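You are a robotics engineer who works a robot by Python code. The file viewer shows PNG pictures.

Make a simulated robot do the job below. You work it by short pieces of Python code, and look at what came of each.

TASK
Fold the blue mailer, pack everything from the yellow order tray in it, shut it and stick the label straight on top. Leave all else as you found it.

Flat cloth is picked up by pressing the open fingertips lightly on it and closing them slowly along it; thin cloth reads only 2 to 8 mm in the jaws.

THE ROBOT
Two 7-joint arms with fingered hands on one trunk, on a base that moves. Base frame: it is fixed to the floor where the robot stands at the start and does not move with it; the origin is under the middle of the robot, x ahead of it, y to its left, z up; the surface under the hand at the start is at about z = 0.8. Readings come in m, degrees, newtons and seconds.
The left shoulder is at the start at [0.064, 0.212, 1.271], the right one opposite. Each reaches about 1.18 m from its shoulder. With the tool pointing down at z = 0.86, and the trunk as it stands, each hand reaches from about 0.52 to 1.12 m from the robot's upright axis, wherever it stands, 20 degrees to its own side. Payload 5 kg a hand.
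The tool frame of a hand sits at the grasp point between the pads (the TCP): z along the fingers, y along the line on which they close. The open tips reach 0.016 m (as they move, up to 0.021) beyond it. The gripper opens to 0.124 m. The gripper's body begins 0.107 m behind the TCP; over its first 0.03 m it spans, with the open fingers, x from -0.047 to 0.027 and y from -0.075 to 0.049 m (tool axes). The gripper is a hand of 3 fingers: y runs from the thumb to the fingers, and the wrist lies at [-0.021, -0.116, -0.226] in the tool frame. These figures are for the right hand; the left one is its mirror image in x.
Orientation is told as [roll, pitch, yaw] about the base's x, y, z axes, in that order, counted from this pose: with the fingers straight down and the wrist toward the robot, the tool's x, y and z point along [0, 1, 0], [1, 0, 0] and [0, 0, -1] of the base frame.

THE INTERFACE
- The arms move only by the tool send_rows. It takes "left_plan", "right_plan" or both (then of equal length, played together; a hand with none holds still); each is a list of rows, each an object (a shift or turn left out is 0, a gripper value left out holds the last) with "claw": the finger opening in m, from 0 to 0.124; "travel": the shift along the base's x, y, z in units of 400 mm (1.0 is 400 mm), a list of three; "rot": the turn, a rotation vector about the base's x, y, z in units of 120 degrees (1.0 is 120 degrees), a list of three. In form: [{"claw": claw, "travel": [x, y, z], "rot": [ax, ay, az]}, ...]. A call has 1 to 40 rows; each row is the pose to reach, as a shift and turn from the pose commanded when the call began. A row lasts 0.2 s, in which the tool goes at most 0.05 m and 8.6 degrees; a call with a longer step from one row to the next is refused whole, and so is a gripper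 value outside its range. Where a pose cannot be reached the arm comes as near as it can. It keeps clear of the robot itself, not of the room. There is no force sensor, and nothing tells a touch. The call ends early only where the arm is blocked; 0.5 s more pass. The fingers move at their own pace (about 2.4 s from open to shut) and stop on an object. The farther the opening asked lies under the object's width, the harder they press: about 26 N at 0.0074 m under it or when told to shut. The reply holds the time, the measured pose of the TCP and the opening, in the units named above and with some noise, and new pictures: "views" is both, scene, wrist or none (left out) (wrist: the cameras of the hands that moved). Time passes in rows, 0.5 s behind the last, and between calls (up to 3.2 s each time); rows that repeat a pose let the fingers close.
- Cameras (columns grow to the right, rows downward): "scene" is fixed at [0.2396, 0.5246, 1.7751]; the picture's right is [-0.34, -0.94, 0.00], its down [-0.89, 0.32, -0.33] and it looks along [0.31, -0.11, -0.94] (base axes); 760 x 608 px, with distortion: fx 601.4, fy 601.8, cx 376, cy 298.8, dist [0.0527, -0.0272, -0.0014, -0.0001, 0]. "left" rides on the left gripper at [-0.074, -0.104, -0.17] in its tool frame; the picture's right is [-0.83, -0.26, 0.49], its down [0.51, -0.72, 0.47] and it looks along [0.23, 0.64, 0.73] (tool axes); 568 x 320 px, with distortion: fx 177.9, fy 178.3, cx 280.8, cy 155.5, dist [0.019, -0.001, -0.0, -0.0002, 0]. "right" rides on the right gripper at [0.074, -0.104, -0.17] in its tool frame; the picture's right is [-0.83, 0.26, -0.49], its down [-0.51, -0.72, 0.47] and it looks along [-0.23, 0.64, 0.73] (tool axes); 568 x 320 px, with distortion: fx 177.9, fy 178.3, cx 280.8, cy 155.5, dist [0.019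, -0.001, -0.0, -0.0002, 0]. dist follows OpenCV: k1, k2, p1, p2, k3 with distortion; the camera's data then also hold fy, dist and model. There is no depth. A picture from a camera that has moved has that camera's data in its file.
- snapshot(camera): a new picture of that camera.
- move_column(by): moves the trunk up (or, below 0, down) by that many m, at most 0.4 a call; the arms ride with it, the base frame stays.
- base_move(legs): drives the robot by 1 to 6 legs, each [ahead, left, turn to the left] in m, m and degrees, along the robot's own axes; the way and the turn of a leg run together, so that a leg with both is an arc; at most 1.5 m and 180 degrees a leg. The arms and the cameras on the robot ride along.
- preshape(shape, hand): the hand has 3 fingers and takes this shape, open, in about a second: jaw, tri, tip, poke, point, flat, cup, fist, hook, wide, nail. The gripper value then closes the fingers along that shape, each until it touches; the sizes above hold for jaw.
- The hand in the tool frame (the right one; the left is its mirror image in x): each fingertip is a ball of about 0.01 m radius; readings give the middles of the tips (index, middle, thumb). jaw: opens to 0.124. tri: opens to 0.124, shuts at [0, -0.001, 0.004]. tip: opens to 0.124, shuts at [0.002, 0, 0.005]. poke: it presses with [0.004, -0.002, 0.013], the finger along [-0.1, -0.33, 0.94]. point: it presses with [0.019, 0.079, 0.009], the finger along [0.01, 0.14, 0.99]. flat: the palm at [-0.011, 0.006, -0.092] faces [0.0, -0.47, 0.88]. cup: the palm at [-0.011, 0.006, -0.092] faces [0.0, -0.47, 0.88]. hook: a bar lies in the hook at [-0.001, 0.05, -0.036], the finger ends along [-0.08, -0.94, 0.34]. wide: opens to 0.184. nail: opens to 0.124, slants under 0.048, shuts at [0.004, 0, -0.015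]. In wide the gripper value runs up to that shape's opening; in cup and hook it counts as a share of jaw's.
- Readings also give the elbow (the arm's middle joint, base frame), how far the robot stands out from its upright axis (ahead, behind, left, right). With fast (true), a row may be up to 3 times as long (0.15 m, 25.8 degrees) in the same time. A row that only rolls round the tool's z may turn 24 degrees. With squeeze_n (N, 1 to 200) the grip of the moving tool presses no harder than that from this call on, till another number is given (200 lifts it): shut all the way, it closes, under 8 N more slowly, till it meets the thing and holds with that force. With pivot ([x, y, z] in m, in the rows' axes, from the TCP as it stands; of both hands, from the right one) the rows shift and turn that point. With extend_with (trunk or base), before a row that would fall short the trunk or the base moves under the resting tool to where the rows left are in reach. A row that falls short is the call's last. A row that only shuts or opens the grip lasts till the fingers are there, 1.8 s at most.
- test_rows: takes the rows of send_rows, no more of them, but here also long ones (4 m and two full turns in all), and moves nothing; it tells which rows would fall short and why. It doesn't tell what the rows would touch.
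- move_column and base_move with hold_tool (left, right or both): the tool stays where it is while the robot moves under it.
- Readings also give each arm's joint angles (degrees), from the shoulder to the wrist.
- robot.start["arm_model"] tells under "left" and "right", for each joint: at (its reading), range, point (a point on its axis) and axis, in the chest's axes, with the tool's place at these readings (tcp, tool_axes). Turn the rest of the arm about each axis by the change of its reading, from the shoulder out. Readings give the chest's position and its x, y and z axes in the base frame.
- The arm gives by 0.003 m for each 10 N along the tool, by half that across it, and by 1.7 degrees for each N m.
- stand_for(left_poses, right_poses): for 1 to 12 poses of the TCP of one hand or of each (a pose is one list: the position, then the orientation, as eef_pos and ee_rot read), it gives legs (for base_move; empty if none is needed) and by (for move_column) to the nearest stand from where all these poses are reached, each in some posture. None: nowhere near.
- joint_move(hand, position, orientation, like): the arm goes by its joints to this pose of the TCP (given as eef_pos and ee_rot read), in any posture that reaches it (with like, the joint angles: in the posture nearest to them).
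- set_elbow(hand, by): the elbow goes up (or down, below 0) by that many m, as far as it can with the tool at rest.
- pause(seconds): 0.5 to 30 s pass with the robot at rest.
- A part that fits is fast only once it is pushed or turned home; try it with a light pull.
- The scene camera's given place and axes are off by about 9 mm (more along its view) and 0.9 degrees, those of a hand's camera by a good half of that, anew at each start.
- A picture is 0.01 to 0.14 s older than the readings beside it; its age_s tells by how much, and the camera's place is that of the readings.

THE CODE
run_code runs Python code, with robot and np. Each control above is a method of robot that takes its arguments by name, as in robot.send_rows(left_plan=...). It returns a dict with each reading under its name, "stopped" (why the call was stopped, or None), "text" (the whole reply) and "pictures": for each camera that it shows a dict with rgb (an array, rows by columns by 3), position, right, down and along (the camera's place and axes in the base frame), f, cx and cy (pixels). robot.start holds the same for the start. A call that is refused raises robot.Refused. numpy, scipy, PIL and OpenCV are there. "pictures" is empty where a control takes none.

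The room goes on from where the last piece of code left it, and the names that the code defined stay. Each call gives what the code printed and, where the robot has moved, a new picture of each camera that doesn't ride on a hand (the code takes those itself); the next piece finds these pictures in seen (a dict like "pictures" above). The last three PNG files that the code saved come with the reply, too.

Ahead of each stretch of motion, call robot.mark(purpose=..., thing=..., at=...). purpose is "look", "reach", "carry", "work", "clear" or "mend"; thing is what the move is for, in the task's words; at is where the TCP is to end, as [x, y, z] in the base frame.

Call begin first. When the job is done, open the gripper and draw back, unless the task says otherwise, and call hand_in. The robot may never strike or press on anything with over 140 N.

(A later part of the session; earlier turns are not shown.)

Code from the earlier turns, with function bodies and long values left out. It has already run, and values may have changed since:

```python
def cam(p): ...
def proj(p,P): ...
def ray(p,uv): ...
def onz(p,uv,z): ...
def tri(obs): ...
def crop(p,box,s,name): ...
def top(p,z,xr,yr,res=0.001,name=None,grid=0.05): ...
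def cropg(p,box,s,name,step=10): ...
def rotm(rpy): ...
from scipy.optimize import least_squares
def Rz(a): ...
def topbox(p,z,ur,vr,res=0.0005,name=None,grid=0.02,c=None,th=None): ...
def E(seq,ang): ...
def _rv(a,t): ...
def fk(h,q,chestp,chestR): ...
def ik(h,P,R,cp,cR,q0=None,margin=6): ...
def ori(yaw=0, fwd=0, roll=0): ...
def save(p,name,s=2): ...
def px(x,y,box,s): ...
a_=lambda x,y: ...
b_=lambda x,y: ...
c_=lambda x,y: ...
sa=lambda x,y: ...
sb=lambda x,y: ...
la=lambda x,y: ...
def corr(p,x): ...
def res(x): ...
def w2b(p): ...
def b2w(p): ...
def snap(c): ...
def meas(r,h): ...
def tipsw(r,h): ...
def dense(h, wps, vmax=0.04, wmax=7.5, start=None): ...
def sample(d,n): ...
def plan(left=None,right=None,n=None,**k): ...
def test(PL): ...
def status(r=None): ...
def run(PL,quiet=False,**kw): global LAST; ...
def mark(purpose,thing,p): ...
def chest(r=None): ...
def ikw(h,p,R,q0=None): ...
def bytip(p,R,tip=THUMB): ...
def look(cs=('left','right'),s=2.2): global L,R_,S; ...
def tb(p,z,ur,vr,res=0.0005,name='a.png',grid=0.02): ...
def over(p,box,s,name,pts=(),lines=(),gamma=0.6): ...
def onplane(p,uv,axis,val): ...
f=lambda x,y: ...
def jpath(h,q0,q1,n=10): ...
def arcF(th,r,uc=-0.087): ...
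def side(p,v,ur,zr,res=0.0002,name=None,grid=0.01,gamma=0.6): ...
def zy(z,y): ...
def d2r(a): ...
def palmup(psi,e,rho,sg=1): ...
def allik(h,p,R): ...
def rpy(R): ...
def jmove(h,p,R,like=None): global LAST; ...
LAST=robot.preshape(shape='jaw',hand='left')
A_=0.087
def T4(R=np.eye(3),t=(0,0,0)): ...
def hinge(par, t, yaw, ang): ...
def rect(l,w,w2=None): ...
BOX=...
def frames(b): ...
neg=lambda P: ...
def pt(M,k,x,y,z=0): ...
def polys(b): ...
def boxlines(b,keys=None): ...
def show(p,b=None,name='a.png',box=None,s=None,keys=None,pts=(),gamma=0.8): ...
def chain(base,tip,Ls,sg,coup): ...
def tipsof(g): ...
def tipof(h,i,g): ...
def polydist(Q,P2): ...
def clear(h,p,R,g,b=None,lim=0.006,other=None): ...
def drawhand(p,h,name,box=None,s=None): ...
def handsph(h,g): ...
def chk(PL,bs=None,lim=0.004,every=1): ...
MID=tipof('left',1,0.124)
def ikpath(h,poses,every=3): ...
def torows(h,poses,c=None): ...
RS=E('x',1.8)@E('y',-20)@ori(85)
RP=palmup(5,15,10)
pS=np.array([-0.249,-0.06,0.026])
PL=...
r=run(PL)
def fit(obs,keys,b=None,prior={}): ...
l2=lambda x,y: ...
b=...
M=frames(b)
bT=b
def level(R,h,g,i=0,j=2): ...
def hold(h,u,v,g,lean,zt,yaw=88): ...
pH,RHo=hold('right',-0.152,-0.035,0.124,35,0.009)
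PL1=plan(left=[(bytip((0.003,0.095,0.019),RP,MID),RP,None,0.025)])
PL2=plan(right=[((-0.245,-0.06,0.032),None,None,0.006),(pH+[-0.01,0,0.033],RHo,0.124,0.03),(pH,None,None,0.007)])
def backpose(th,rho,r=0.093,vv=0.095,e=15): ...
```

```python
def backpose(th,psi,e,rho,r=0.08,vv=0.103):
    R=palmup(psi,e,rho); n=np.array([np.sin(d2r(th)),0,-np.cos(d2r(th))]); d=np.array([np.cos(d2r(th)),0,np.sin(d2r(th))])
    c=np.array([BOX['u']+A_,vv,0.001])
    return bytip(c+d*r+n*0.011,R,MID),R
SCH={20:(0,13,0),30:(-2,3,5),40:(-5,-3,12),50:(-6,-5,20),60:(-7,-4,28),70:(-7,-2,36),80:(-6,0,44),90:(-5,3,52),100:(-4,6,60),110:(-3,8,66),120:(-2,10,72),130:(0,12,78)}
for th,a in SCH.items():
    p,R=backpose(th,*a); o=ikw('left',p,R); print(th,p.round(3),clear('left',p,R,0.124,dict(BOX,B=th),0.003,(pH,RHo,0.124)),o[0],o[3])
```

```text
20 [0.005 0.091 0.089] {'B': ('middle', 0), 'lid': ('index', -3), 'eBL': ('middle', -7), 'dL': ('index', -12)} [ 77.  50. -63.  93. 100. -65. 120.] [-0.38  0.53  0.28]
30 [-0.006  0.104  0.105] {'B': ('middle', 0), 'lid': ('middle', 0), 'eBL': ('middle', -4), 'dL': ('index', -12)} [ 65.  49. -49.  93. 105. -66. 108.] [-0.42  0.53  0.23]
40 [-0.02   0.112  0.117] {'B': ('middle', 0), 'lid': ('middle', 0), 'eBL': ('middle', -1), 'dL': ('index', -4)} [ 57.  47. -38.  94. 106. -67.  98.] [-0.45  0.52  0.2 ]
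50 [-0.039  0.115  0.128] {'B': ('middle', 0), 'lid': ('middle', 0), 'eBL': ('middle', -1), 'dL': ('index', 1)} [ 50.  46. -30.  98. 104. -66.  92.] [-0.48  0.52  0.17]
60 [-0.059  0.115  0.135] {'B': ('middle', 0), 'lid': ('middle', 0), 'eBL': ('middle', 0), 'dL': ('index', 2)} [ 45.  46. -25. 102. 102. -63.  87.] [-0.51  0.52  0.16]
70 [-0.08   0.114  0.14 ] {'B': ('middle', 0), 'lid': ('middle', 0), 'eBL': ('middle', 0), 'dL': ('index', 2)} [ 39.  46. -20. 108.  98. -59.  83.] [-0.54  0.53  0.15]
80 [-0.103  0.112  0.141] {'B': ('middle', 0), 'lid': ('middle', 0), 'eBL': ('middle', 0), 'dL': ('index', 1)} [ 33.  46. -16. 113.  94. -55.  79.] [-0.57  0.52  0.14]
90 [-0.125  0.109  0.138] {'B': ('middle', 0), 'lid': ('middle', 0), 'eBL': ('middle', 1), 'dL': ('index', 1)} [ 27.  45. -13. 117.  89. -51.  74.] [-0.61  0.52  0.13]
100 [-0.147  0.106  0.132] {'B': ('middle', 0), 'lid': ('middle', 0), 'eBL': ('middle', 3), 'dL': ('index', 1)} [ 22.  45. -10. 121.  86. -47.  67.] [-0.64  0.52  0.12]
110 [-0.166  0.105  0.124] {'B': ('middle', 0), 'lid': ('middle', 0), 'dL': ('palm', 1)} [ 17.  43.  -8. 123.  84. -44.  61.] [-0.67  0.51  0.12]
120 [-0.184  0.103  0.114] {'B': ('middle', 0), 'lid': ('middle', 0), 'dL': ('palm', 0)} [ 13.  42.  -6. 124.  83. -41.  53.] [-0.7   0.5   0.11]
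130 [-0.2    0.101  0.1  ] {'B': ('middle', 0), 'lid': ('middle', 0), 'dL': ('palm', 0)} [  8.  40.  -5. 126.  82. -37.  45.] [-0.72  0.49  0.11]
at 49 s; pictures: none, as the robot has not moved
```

```python
R20=palmup(0,13,0)
PL1=plan(left=[(bytip((-0.006,0.103,0.02),R20,MID),R20,None,0.025)])
mark('reach','blue mailer back wall',PL1['left'][-1][0]); r=run(PL1,quiet=True)
PL2=plan(right=[((-0.245,-0.06,0.032),None,None,0.006),(pH+[-0.01,0,0.033],RHo,0.124,0.03),(pH,None,None,0.007)],wmax=8.2)
mark('reach','blue mailer',pH); run(PL2); look()
show(S,dict(BOX,B=22),'a.png',(130,180,600,608))
```

```text
["left joints allow a turn about the tool's z of: [260.0, -100.0]"]
["right joints allow a turn about the tool's z of: [60.0, -230.0]"]
t 54.2 stopped None
left pos [0.0094 0.092  0.087 ] err mm [-0.6  0.5 -4.2] rot err [-0.3 -0.2  0.1] w 0.1183 q [70.2, 46.3, -52.3, 92.2, 95.3, -70.9, 120.2] elbow [-0.39  0.51  0.24]
   tips [[0.0179, 0.1046, 0.0146], [-0.0061, 0.1034, 0.0157], [0.0096, 0.0748, 0.1568]]
right pos [-0.1523 -0.0338  0.02  ] err mm [-1.7  1.2  5.4] rot err [-0.3 -0.2 -0.4] w 0.1222 q [39.8, 35.3, -41.6, 127.0, 35.2, -58.8, -43.1] elbow [-0.52 -0.49  0.09]
   tips [[-0.1543, 0.0369, 0.0149], [-0.1335, 0.0362, 0.0282], [-0.1523, -0.1065, 0.0171]]
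at 54 s; pictures: scene, v_left.png, v_right.png, a.png
```

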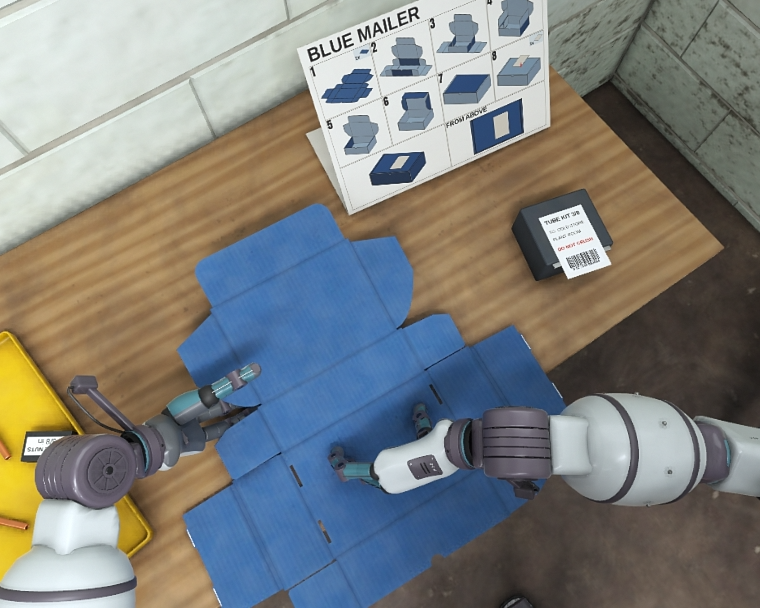

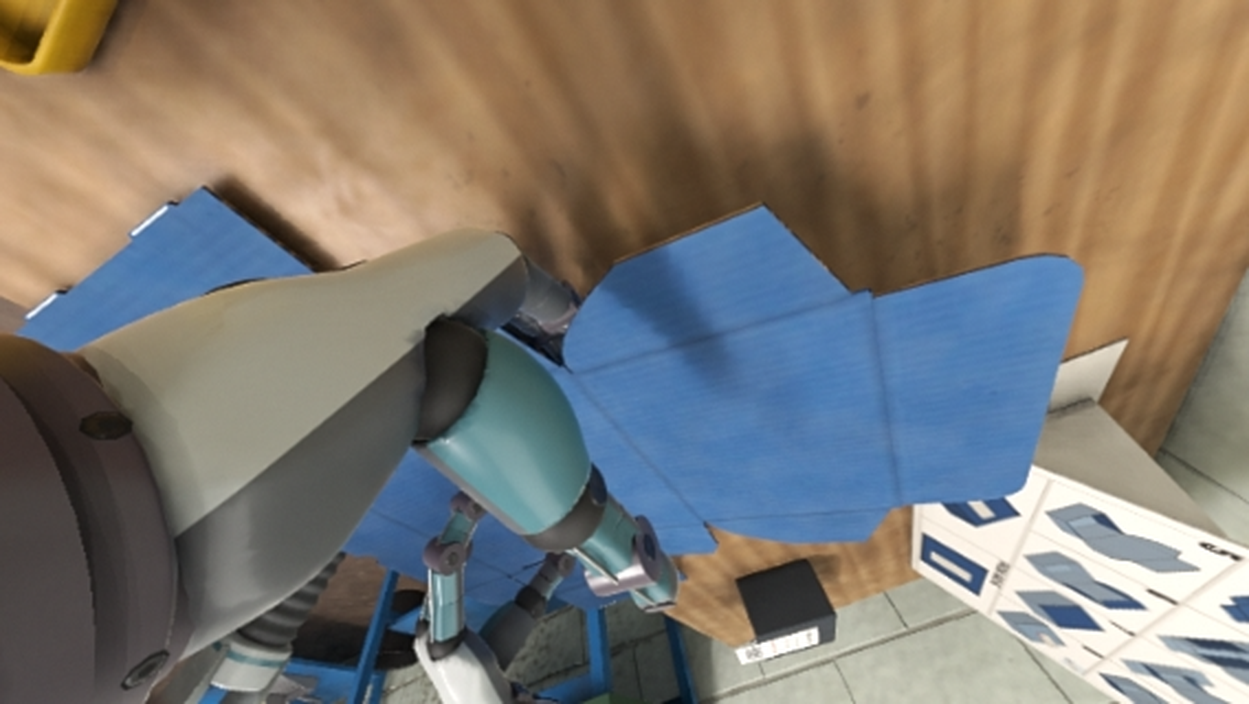

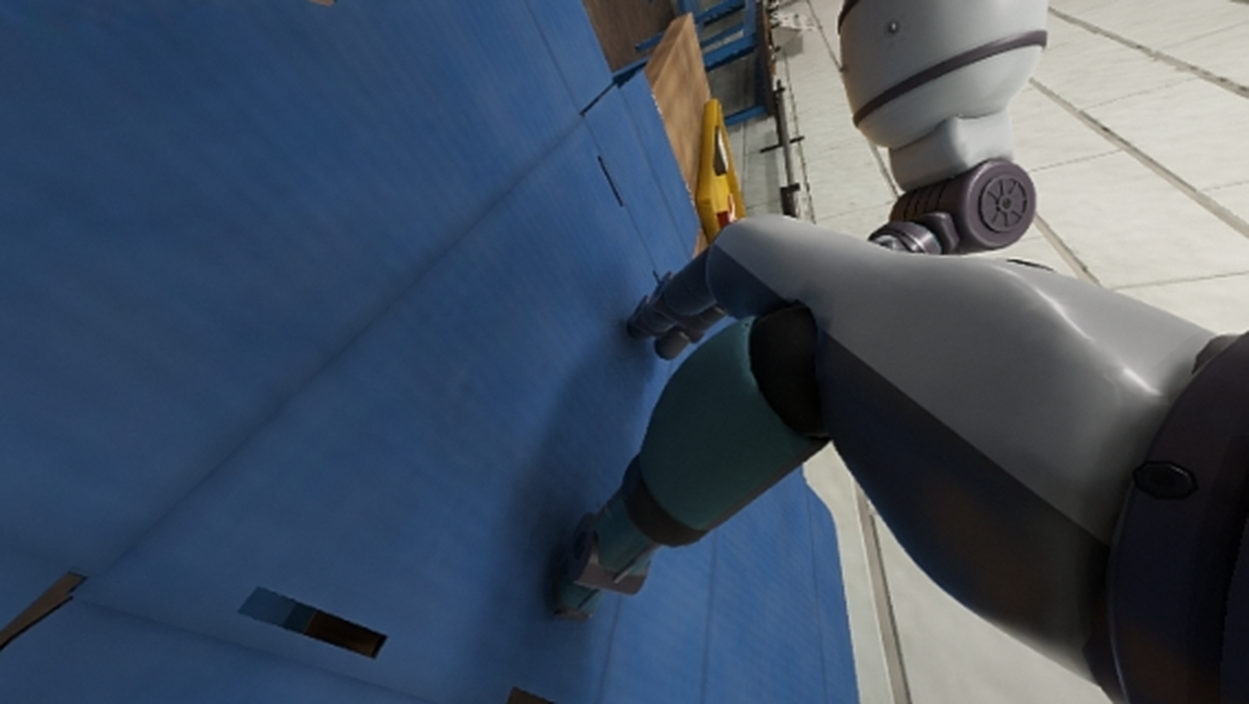

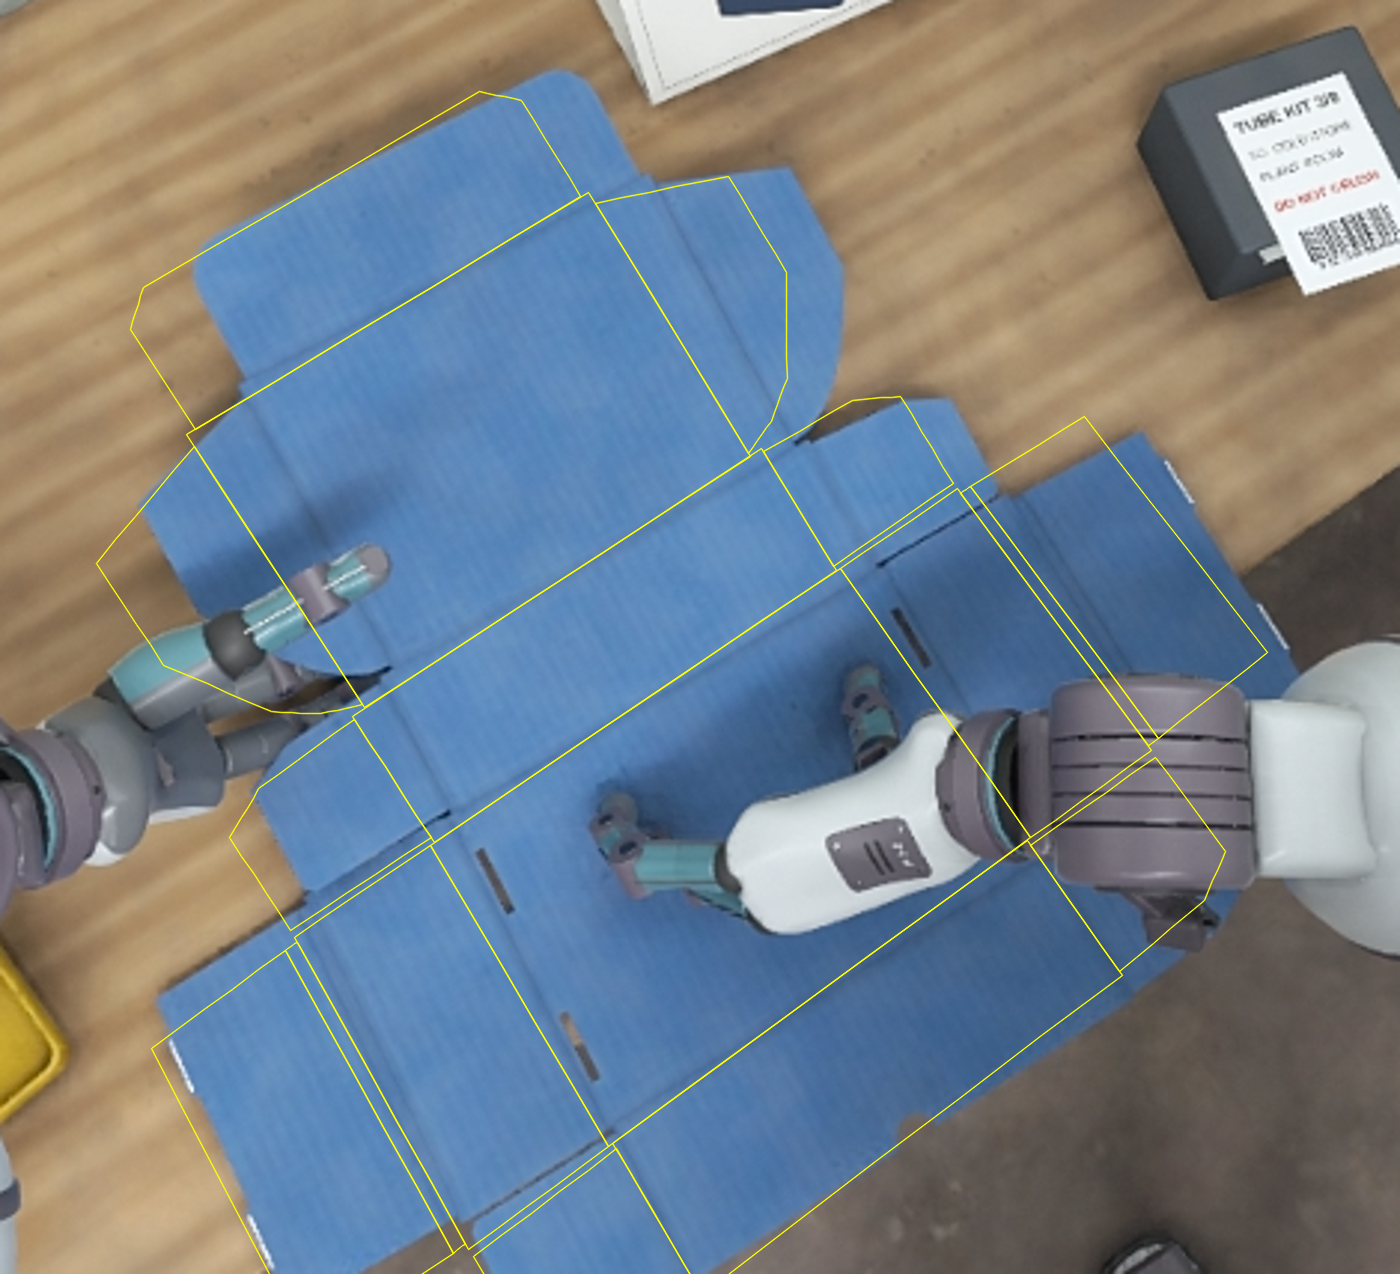

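```python
sc=lambda x,y:px(x,y,(130,180),1400/470)
b=fit([(S,('iR',0.078,0.081),sc(1142,432)),(S,('iL',0.078,-0.081),sc(157,999)),(S,('eBL',0.083,-0.062),sc(256,792)),(S,('eBR',0.083,0.062),sc(950,399)),
  (S,('dL',0.071,-0.137),sc(140,507)),(S,('dR',0.071,0.137),sc(790,168)),(S,('lid',0.0,0.122),sc(391,668)),(S,('lid',0.169,-0.122),sc(650,176)),(S,('lid',0.169,0.122),sc(238,384)),
  (S,('base',0.046,0.127),sc(495,881)),(S,('base',-0.046,0.127),sc(580,1046)),(S,('base',0.046,-0.127),sc(910,638)),(S,('base',-0.088,0.13),sc(612,1133)),
  (L,('dL',0.071,-0.137),l2(763,205)),(L,('lid',0.169,0.122),l2(870,291)),(L,('lid',0,0.122),l2(568,372)),(L,('iL',0.078,-0.081),l2(204,187)),(R_,('base',-0.046,-0.127),l2(313,622)),(R_,('base',-0.046,0.127),l2(610,180))],['u','v','z','yaw','pitch','roll','B','lid','dL','eBL'],dict(BOX,B=20))
show(S,b,'a.png',(130,180,600,608)); show(L,b,'b.png')
print(clear('left',*meas(LAST,'left'),0.124,b))
```

```text
{'u': -0.1812, 'v': -0.0135, 'z': 0.0037, 'yaw': -4.2, 'pitch': 6.3, 'roll': 0.4, 'B': 10.1, 'lid': 2.2, 'dL': 11.6, 'eBL': -3.1} res [1.4 0.5 1.3 0.6 0.5 0.4 1.7 0.3 1.1 0.5 0.5 0.7 1.8 0.1 0.5 1.  0.9 1.2
 1.5]
{'eBL': ('middle', -11), 'dL': ('index', 3), 'table': ('middle', 1)}
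at 54 s; pictures: a.png, b.png
```

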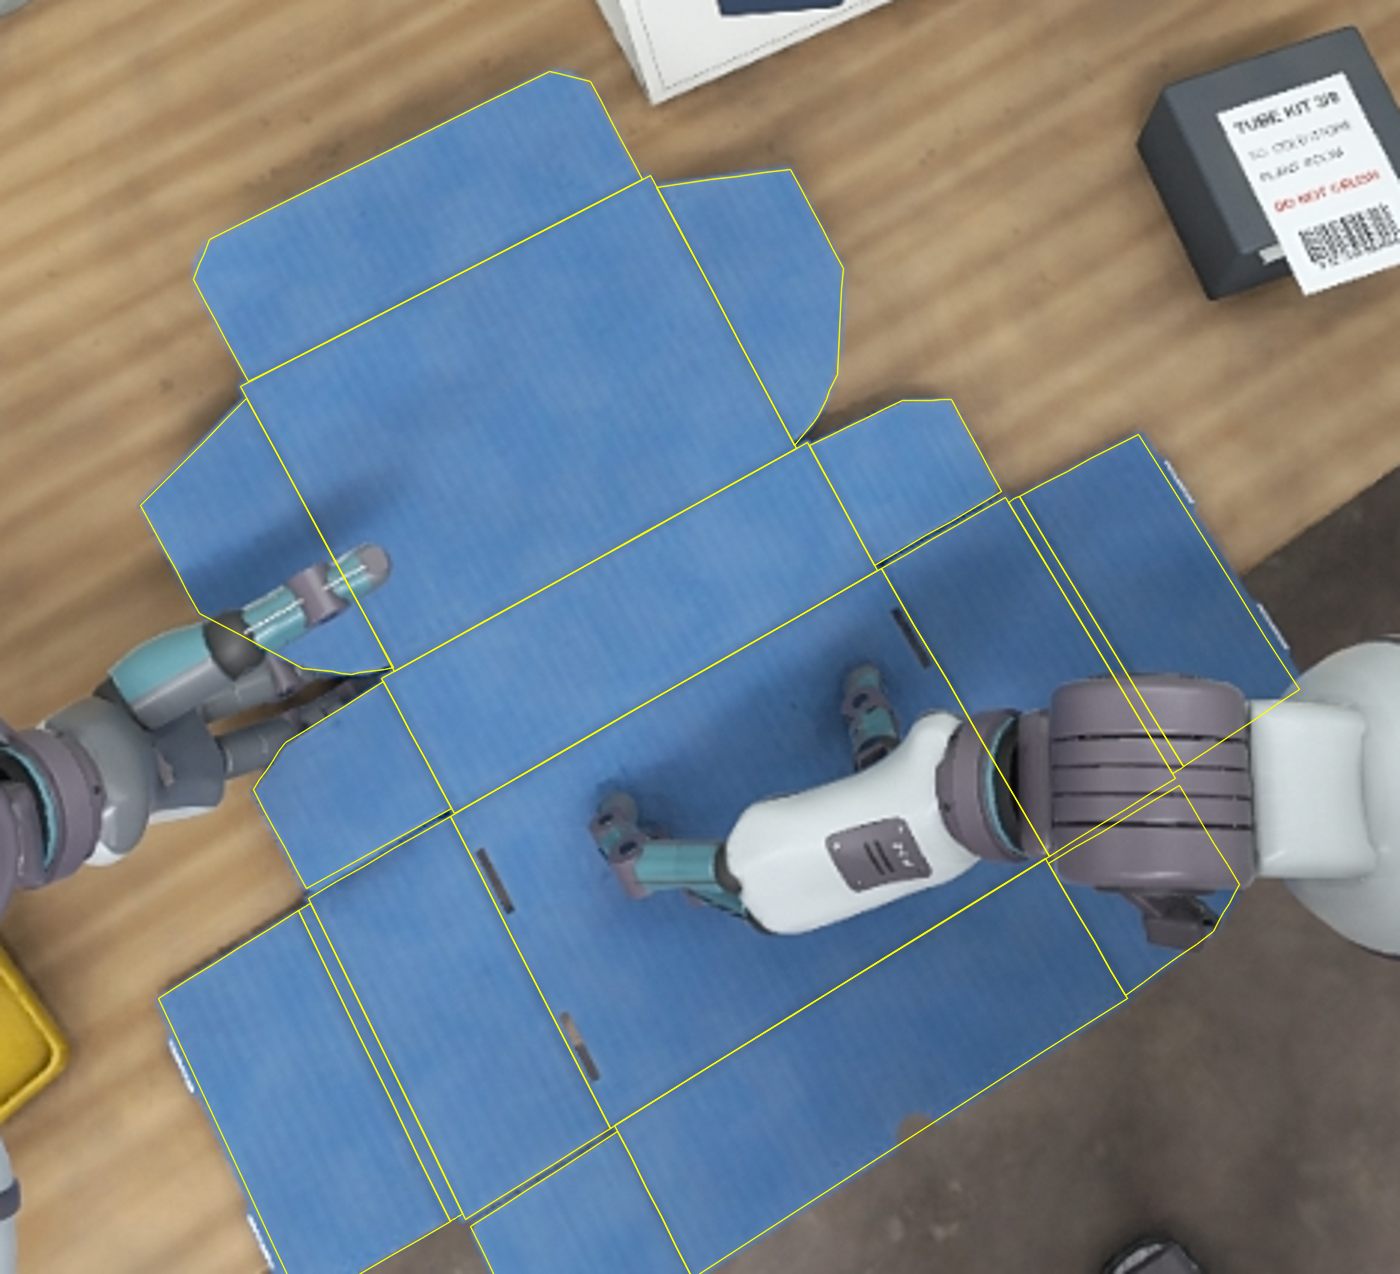

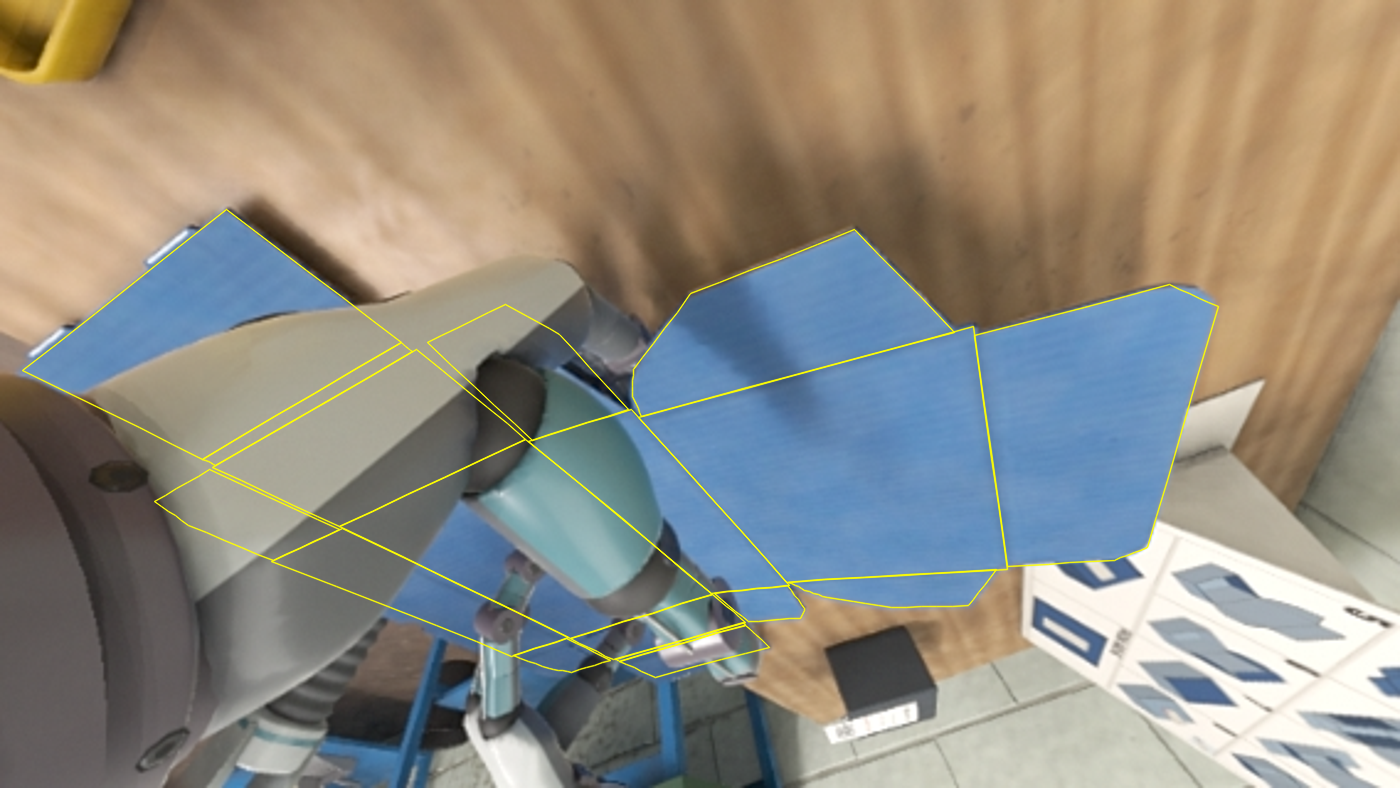

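```python
BOX.update(u=-0.180,v=-0.0135,yaw=-4.2)
def bx(p=None,R=None):
    Y=E('z',BOX['yaw']); 
    if R is None: return Y@np.array(p,float)+[BOX['u'],BOX['v'],0]
    return Y@np.array(p,float)+[BOX['u'],BOX['v'],0],Y@R
def backpose(th,psi,e,rho,r=0.08,vv=0.102):
    R=palmup(psi,e,rho); n=np.array([np.sin(d2r(th)),0,-np.cos(d2r(th))]); d=np.array([np.cos(d2r(th)),0,np.sin(d2r(th))])
    return bx(bytip(np.array([A_,vv,0.001])+d*r+n*0.011,R,MID),R)
SCH[25]=(0,6,3)
w=[backpose(th,*SCH[th])+(None,0.008) for th in [25,30,40,50,60]]
PL=plan(left=w,wmax=4); t=test(PL)
mark('work','blue mailer back wall',w[-1][0]); run(PL); look()
show(S,dict(BOX,B=60),'a.png',(130,180,600,608))
```

```text
every row is in reach
left fingertips at the last pose, as now bent (base frame): [[0.45, 0.621, 0.875], [0.428, 0.617, 0.865], [0.374, 0.627, 0.999]]
["left joints allow a turn about the tool's z of: [180.0, -120.0]"]
t 57.1 stopped None
left pos [-0.0531  0.0939  0.1356] err mm [0.6 2.2 0.2] rot err [ 0.2 -0.1 -0. ] w 0.1174 q [54.4, 49.9, -38.9, 99.2, 109.4, -58.5, 82.6] elbow [-0.47  0.54  0.2 ]
   tips [[-0.018, 0.0772, 0.0824], [-0.0356, 0.0807, 0.0668], [-0.0854, 0.1031, 0.1992]]
right pos [-0.1529 -0.034   0.0185] err mm [-2.4  1.   3.9] rot err [-0.3 -0.2 -0.2] w 0.1133 q [39.9, 35.3, -41.7, 126.9, 35.4, -58.8, -43.3] elbow [-0.52 -0.49  0.09]
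   tips [[-0.1573, 0.0409, 0.013], [-0.1344, 0.0361, 0.0267], [-0.1551, -0.108, 0.0146]]
at 57 s; pictures: scene, v_left.png, v_right.png, a.png
```

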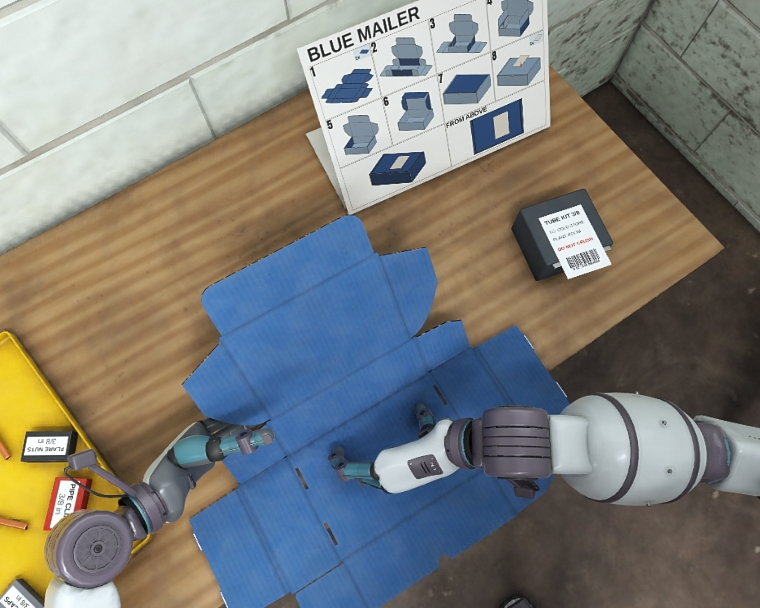

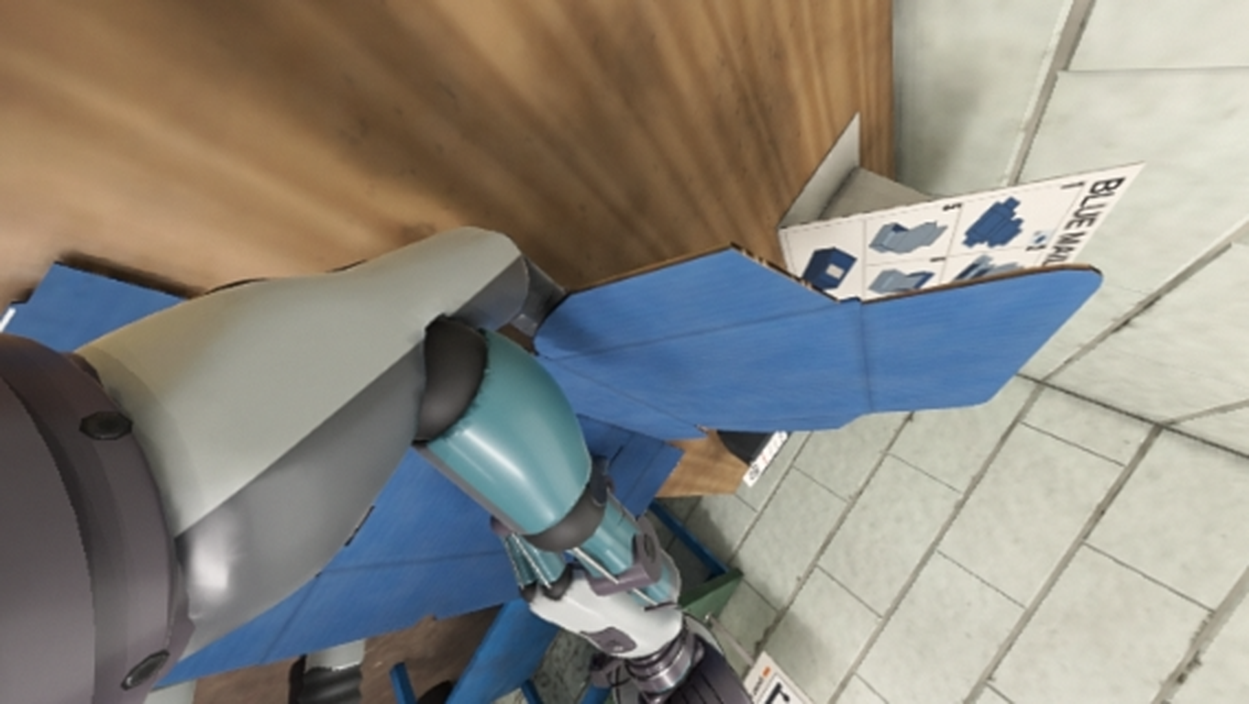

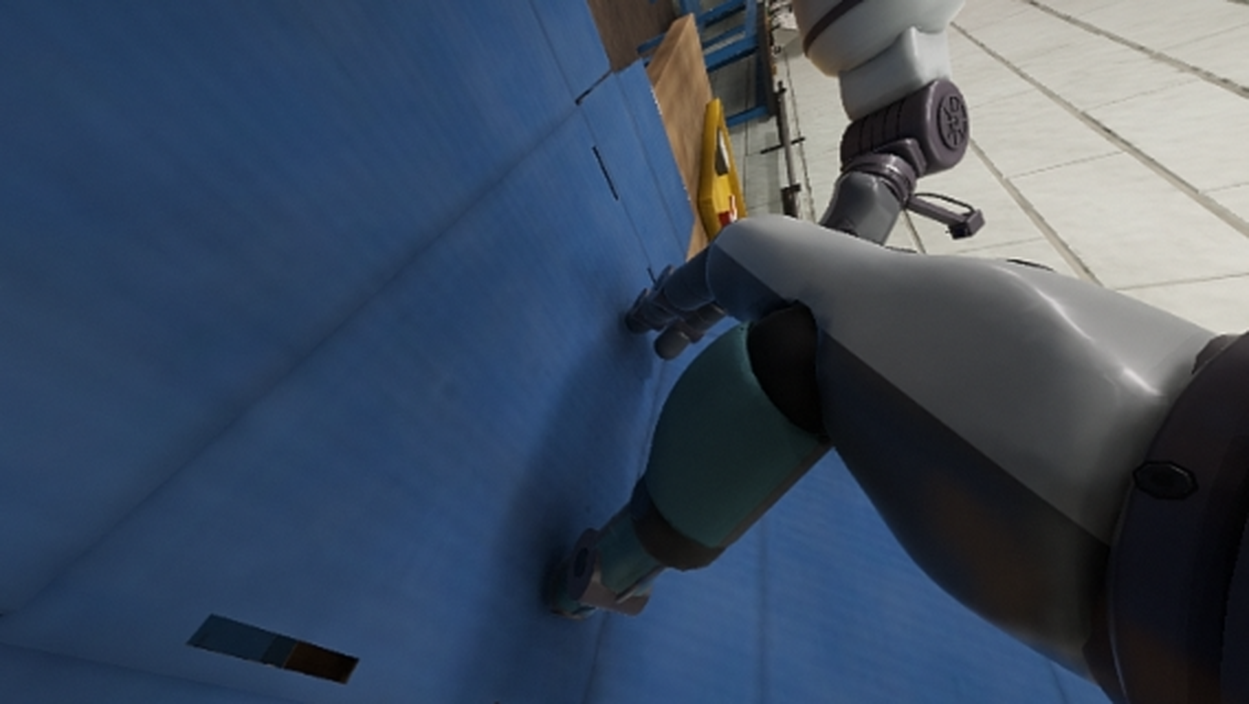

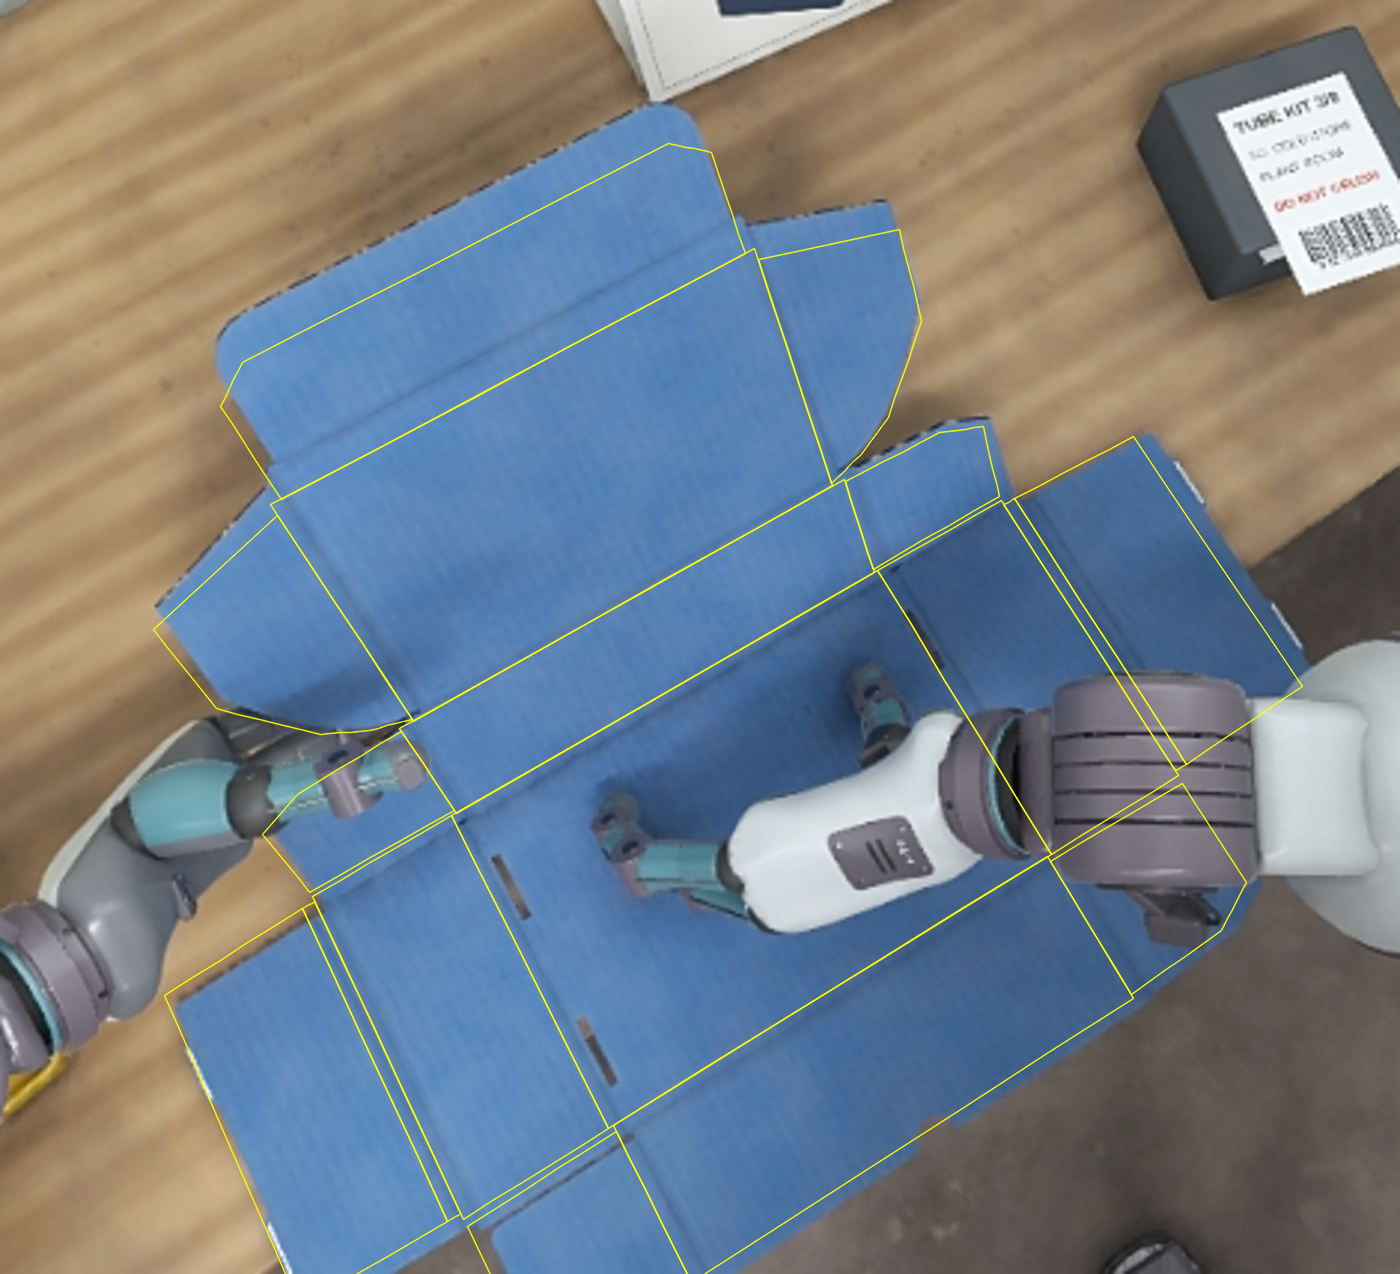

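```python
b=fit([(S,('iR',0.078,0.081),sc(1151,433)),(S,('iL',0.078,-0.081),sc(174,1003)),(S,('eBR',0.083,0.062),sc(990,418)),
  (S,('dL',0.071,-0.137),sc(156,607)),(S,('dR',0.071,0.137),sc(889,203)),(S,('lid',0.169,-0.122),sc(742,217)),(S,('lid',0.169,0.122),sc(268,466)),
  (S,('base',0.046,0.127),sc(511,887)),(S,('base',-0.046,0.127),sc(596,1051)),(S,('base',0.046,-0.127),sc(925,638)),(S,('base',-0.088,0.13),sc(632,1137)),
  (L,('dL',0.071,-0.137),l2(735,246)),(L,('lid',0.169,0.122),l2(858,299)),(L,('iL',0.078,-0.081),l2(55,263)),(R_,('base',-0.046,-0.127),l2(273,648)),(R_,('base',-0.046,0.127),l2(606,172))],['u','v','yaw','pitch','B','lid','dL'],dict(BOX,B=60,z=0.002))
BOX.update(u=b['u'],v=b['v'],yaw=b['yaw'])
w=[backpose(th,*SCH[th],r=0.078)+(None,0.008) for th in [70,80,90,100]]
pH2=pH+[0,0,-0.002]
PL=plan(left=w,right=[(pH2,None,None,0.002),(pH2,None,None)],wmax=4)
PL['right']=[(pH2,RHo,0.124)]*len(PL['left'])
t=test(PL)
mark('work','blue mailer back wall',w[-1][0]); run(PL); look()
show(S,dict(BOX,B=100),'a.png',(130,180,600,608))
```

```text
{'u': -0.1885, 'v': -0.0182, 'yaw': -3.7, 'pitch': 4.6, 'B': 45.4, 'lid': 3.5, 'dL': 6.5} res [1.8 2.7 0.6 1.5 1.5 1.3 2.5 1.6 1.9 2.2 0.4 1.3 1.9 3.6 0.5 2. ]
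every row is in reach
left fingertips at the last pose, as now bent (base frame): [[0.379, 0.602, 0.902], [0.368, 0.602, 0.88], [0.253, 0.584, 0.966]]
right fingertips at the last pose, as now bent (base frame): [[0.327, 0.544, 0.807], [0.346, 0.553, 0.821], [0.359, 0.412, 0.808]]
["left joints allow a turn about the tool's z of: [210.0, -160.0]", "right joints allow a turn about the tool's z of: [60.0, -140.0]"]
t 62.4 stopped None
left pos [-0.1516  0.085   0.1301] err mm [-0.1  0.1  0.1] rot err [ 0.  -0.5  0. ] w 0.1162 q [34.8, 59.2, -32.5, 119.7, 96.3, -30.2, 64.3] elbow [-0.58  0.59  0.22]
   tips [[-0.0855, 0.0748, 0.1026], [-0.0985, 0.0777, 0.0809], [-0.2139, 0.0881, 0.1658]]
right pos [-0.1511 -0.034   0.0186] err mm [-0.5  1.1  6. ] rot err [ 0.1 -0.4 -0.4] w 0.1096 q [39.7, 35.4, -41.5, 126.7, 35.4, -58.3, -43.3] elbow [-0.52 -0.49  0.09]
   tips [[-0.152, 0.0283, 0.0123], [-0.1323, 0.036, 0.0273], [-0.153, -0.1019, 0.0145]]
at 62 s; pictures: scene, v_left.png, v_right.png, a.png
```

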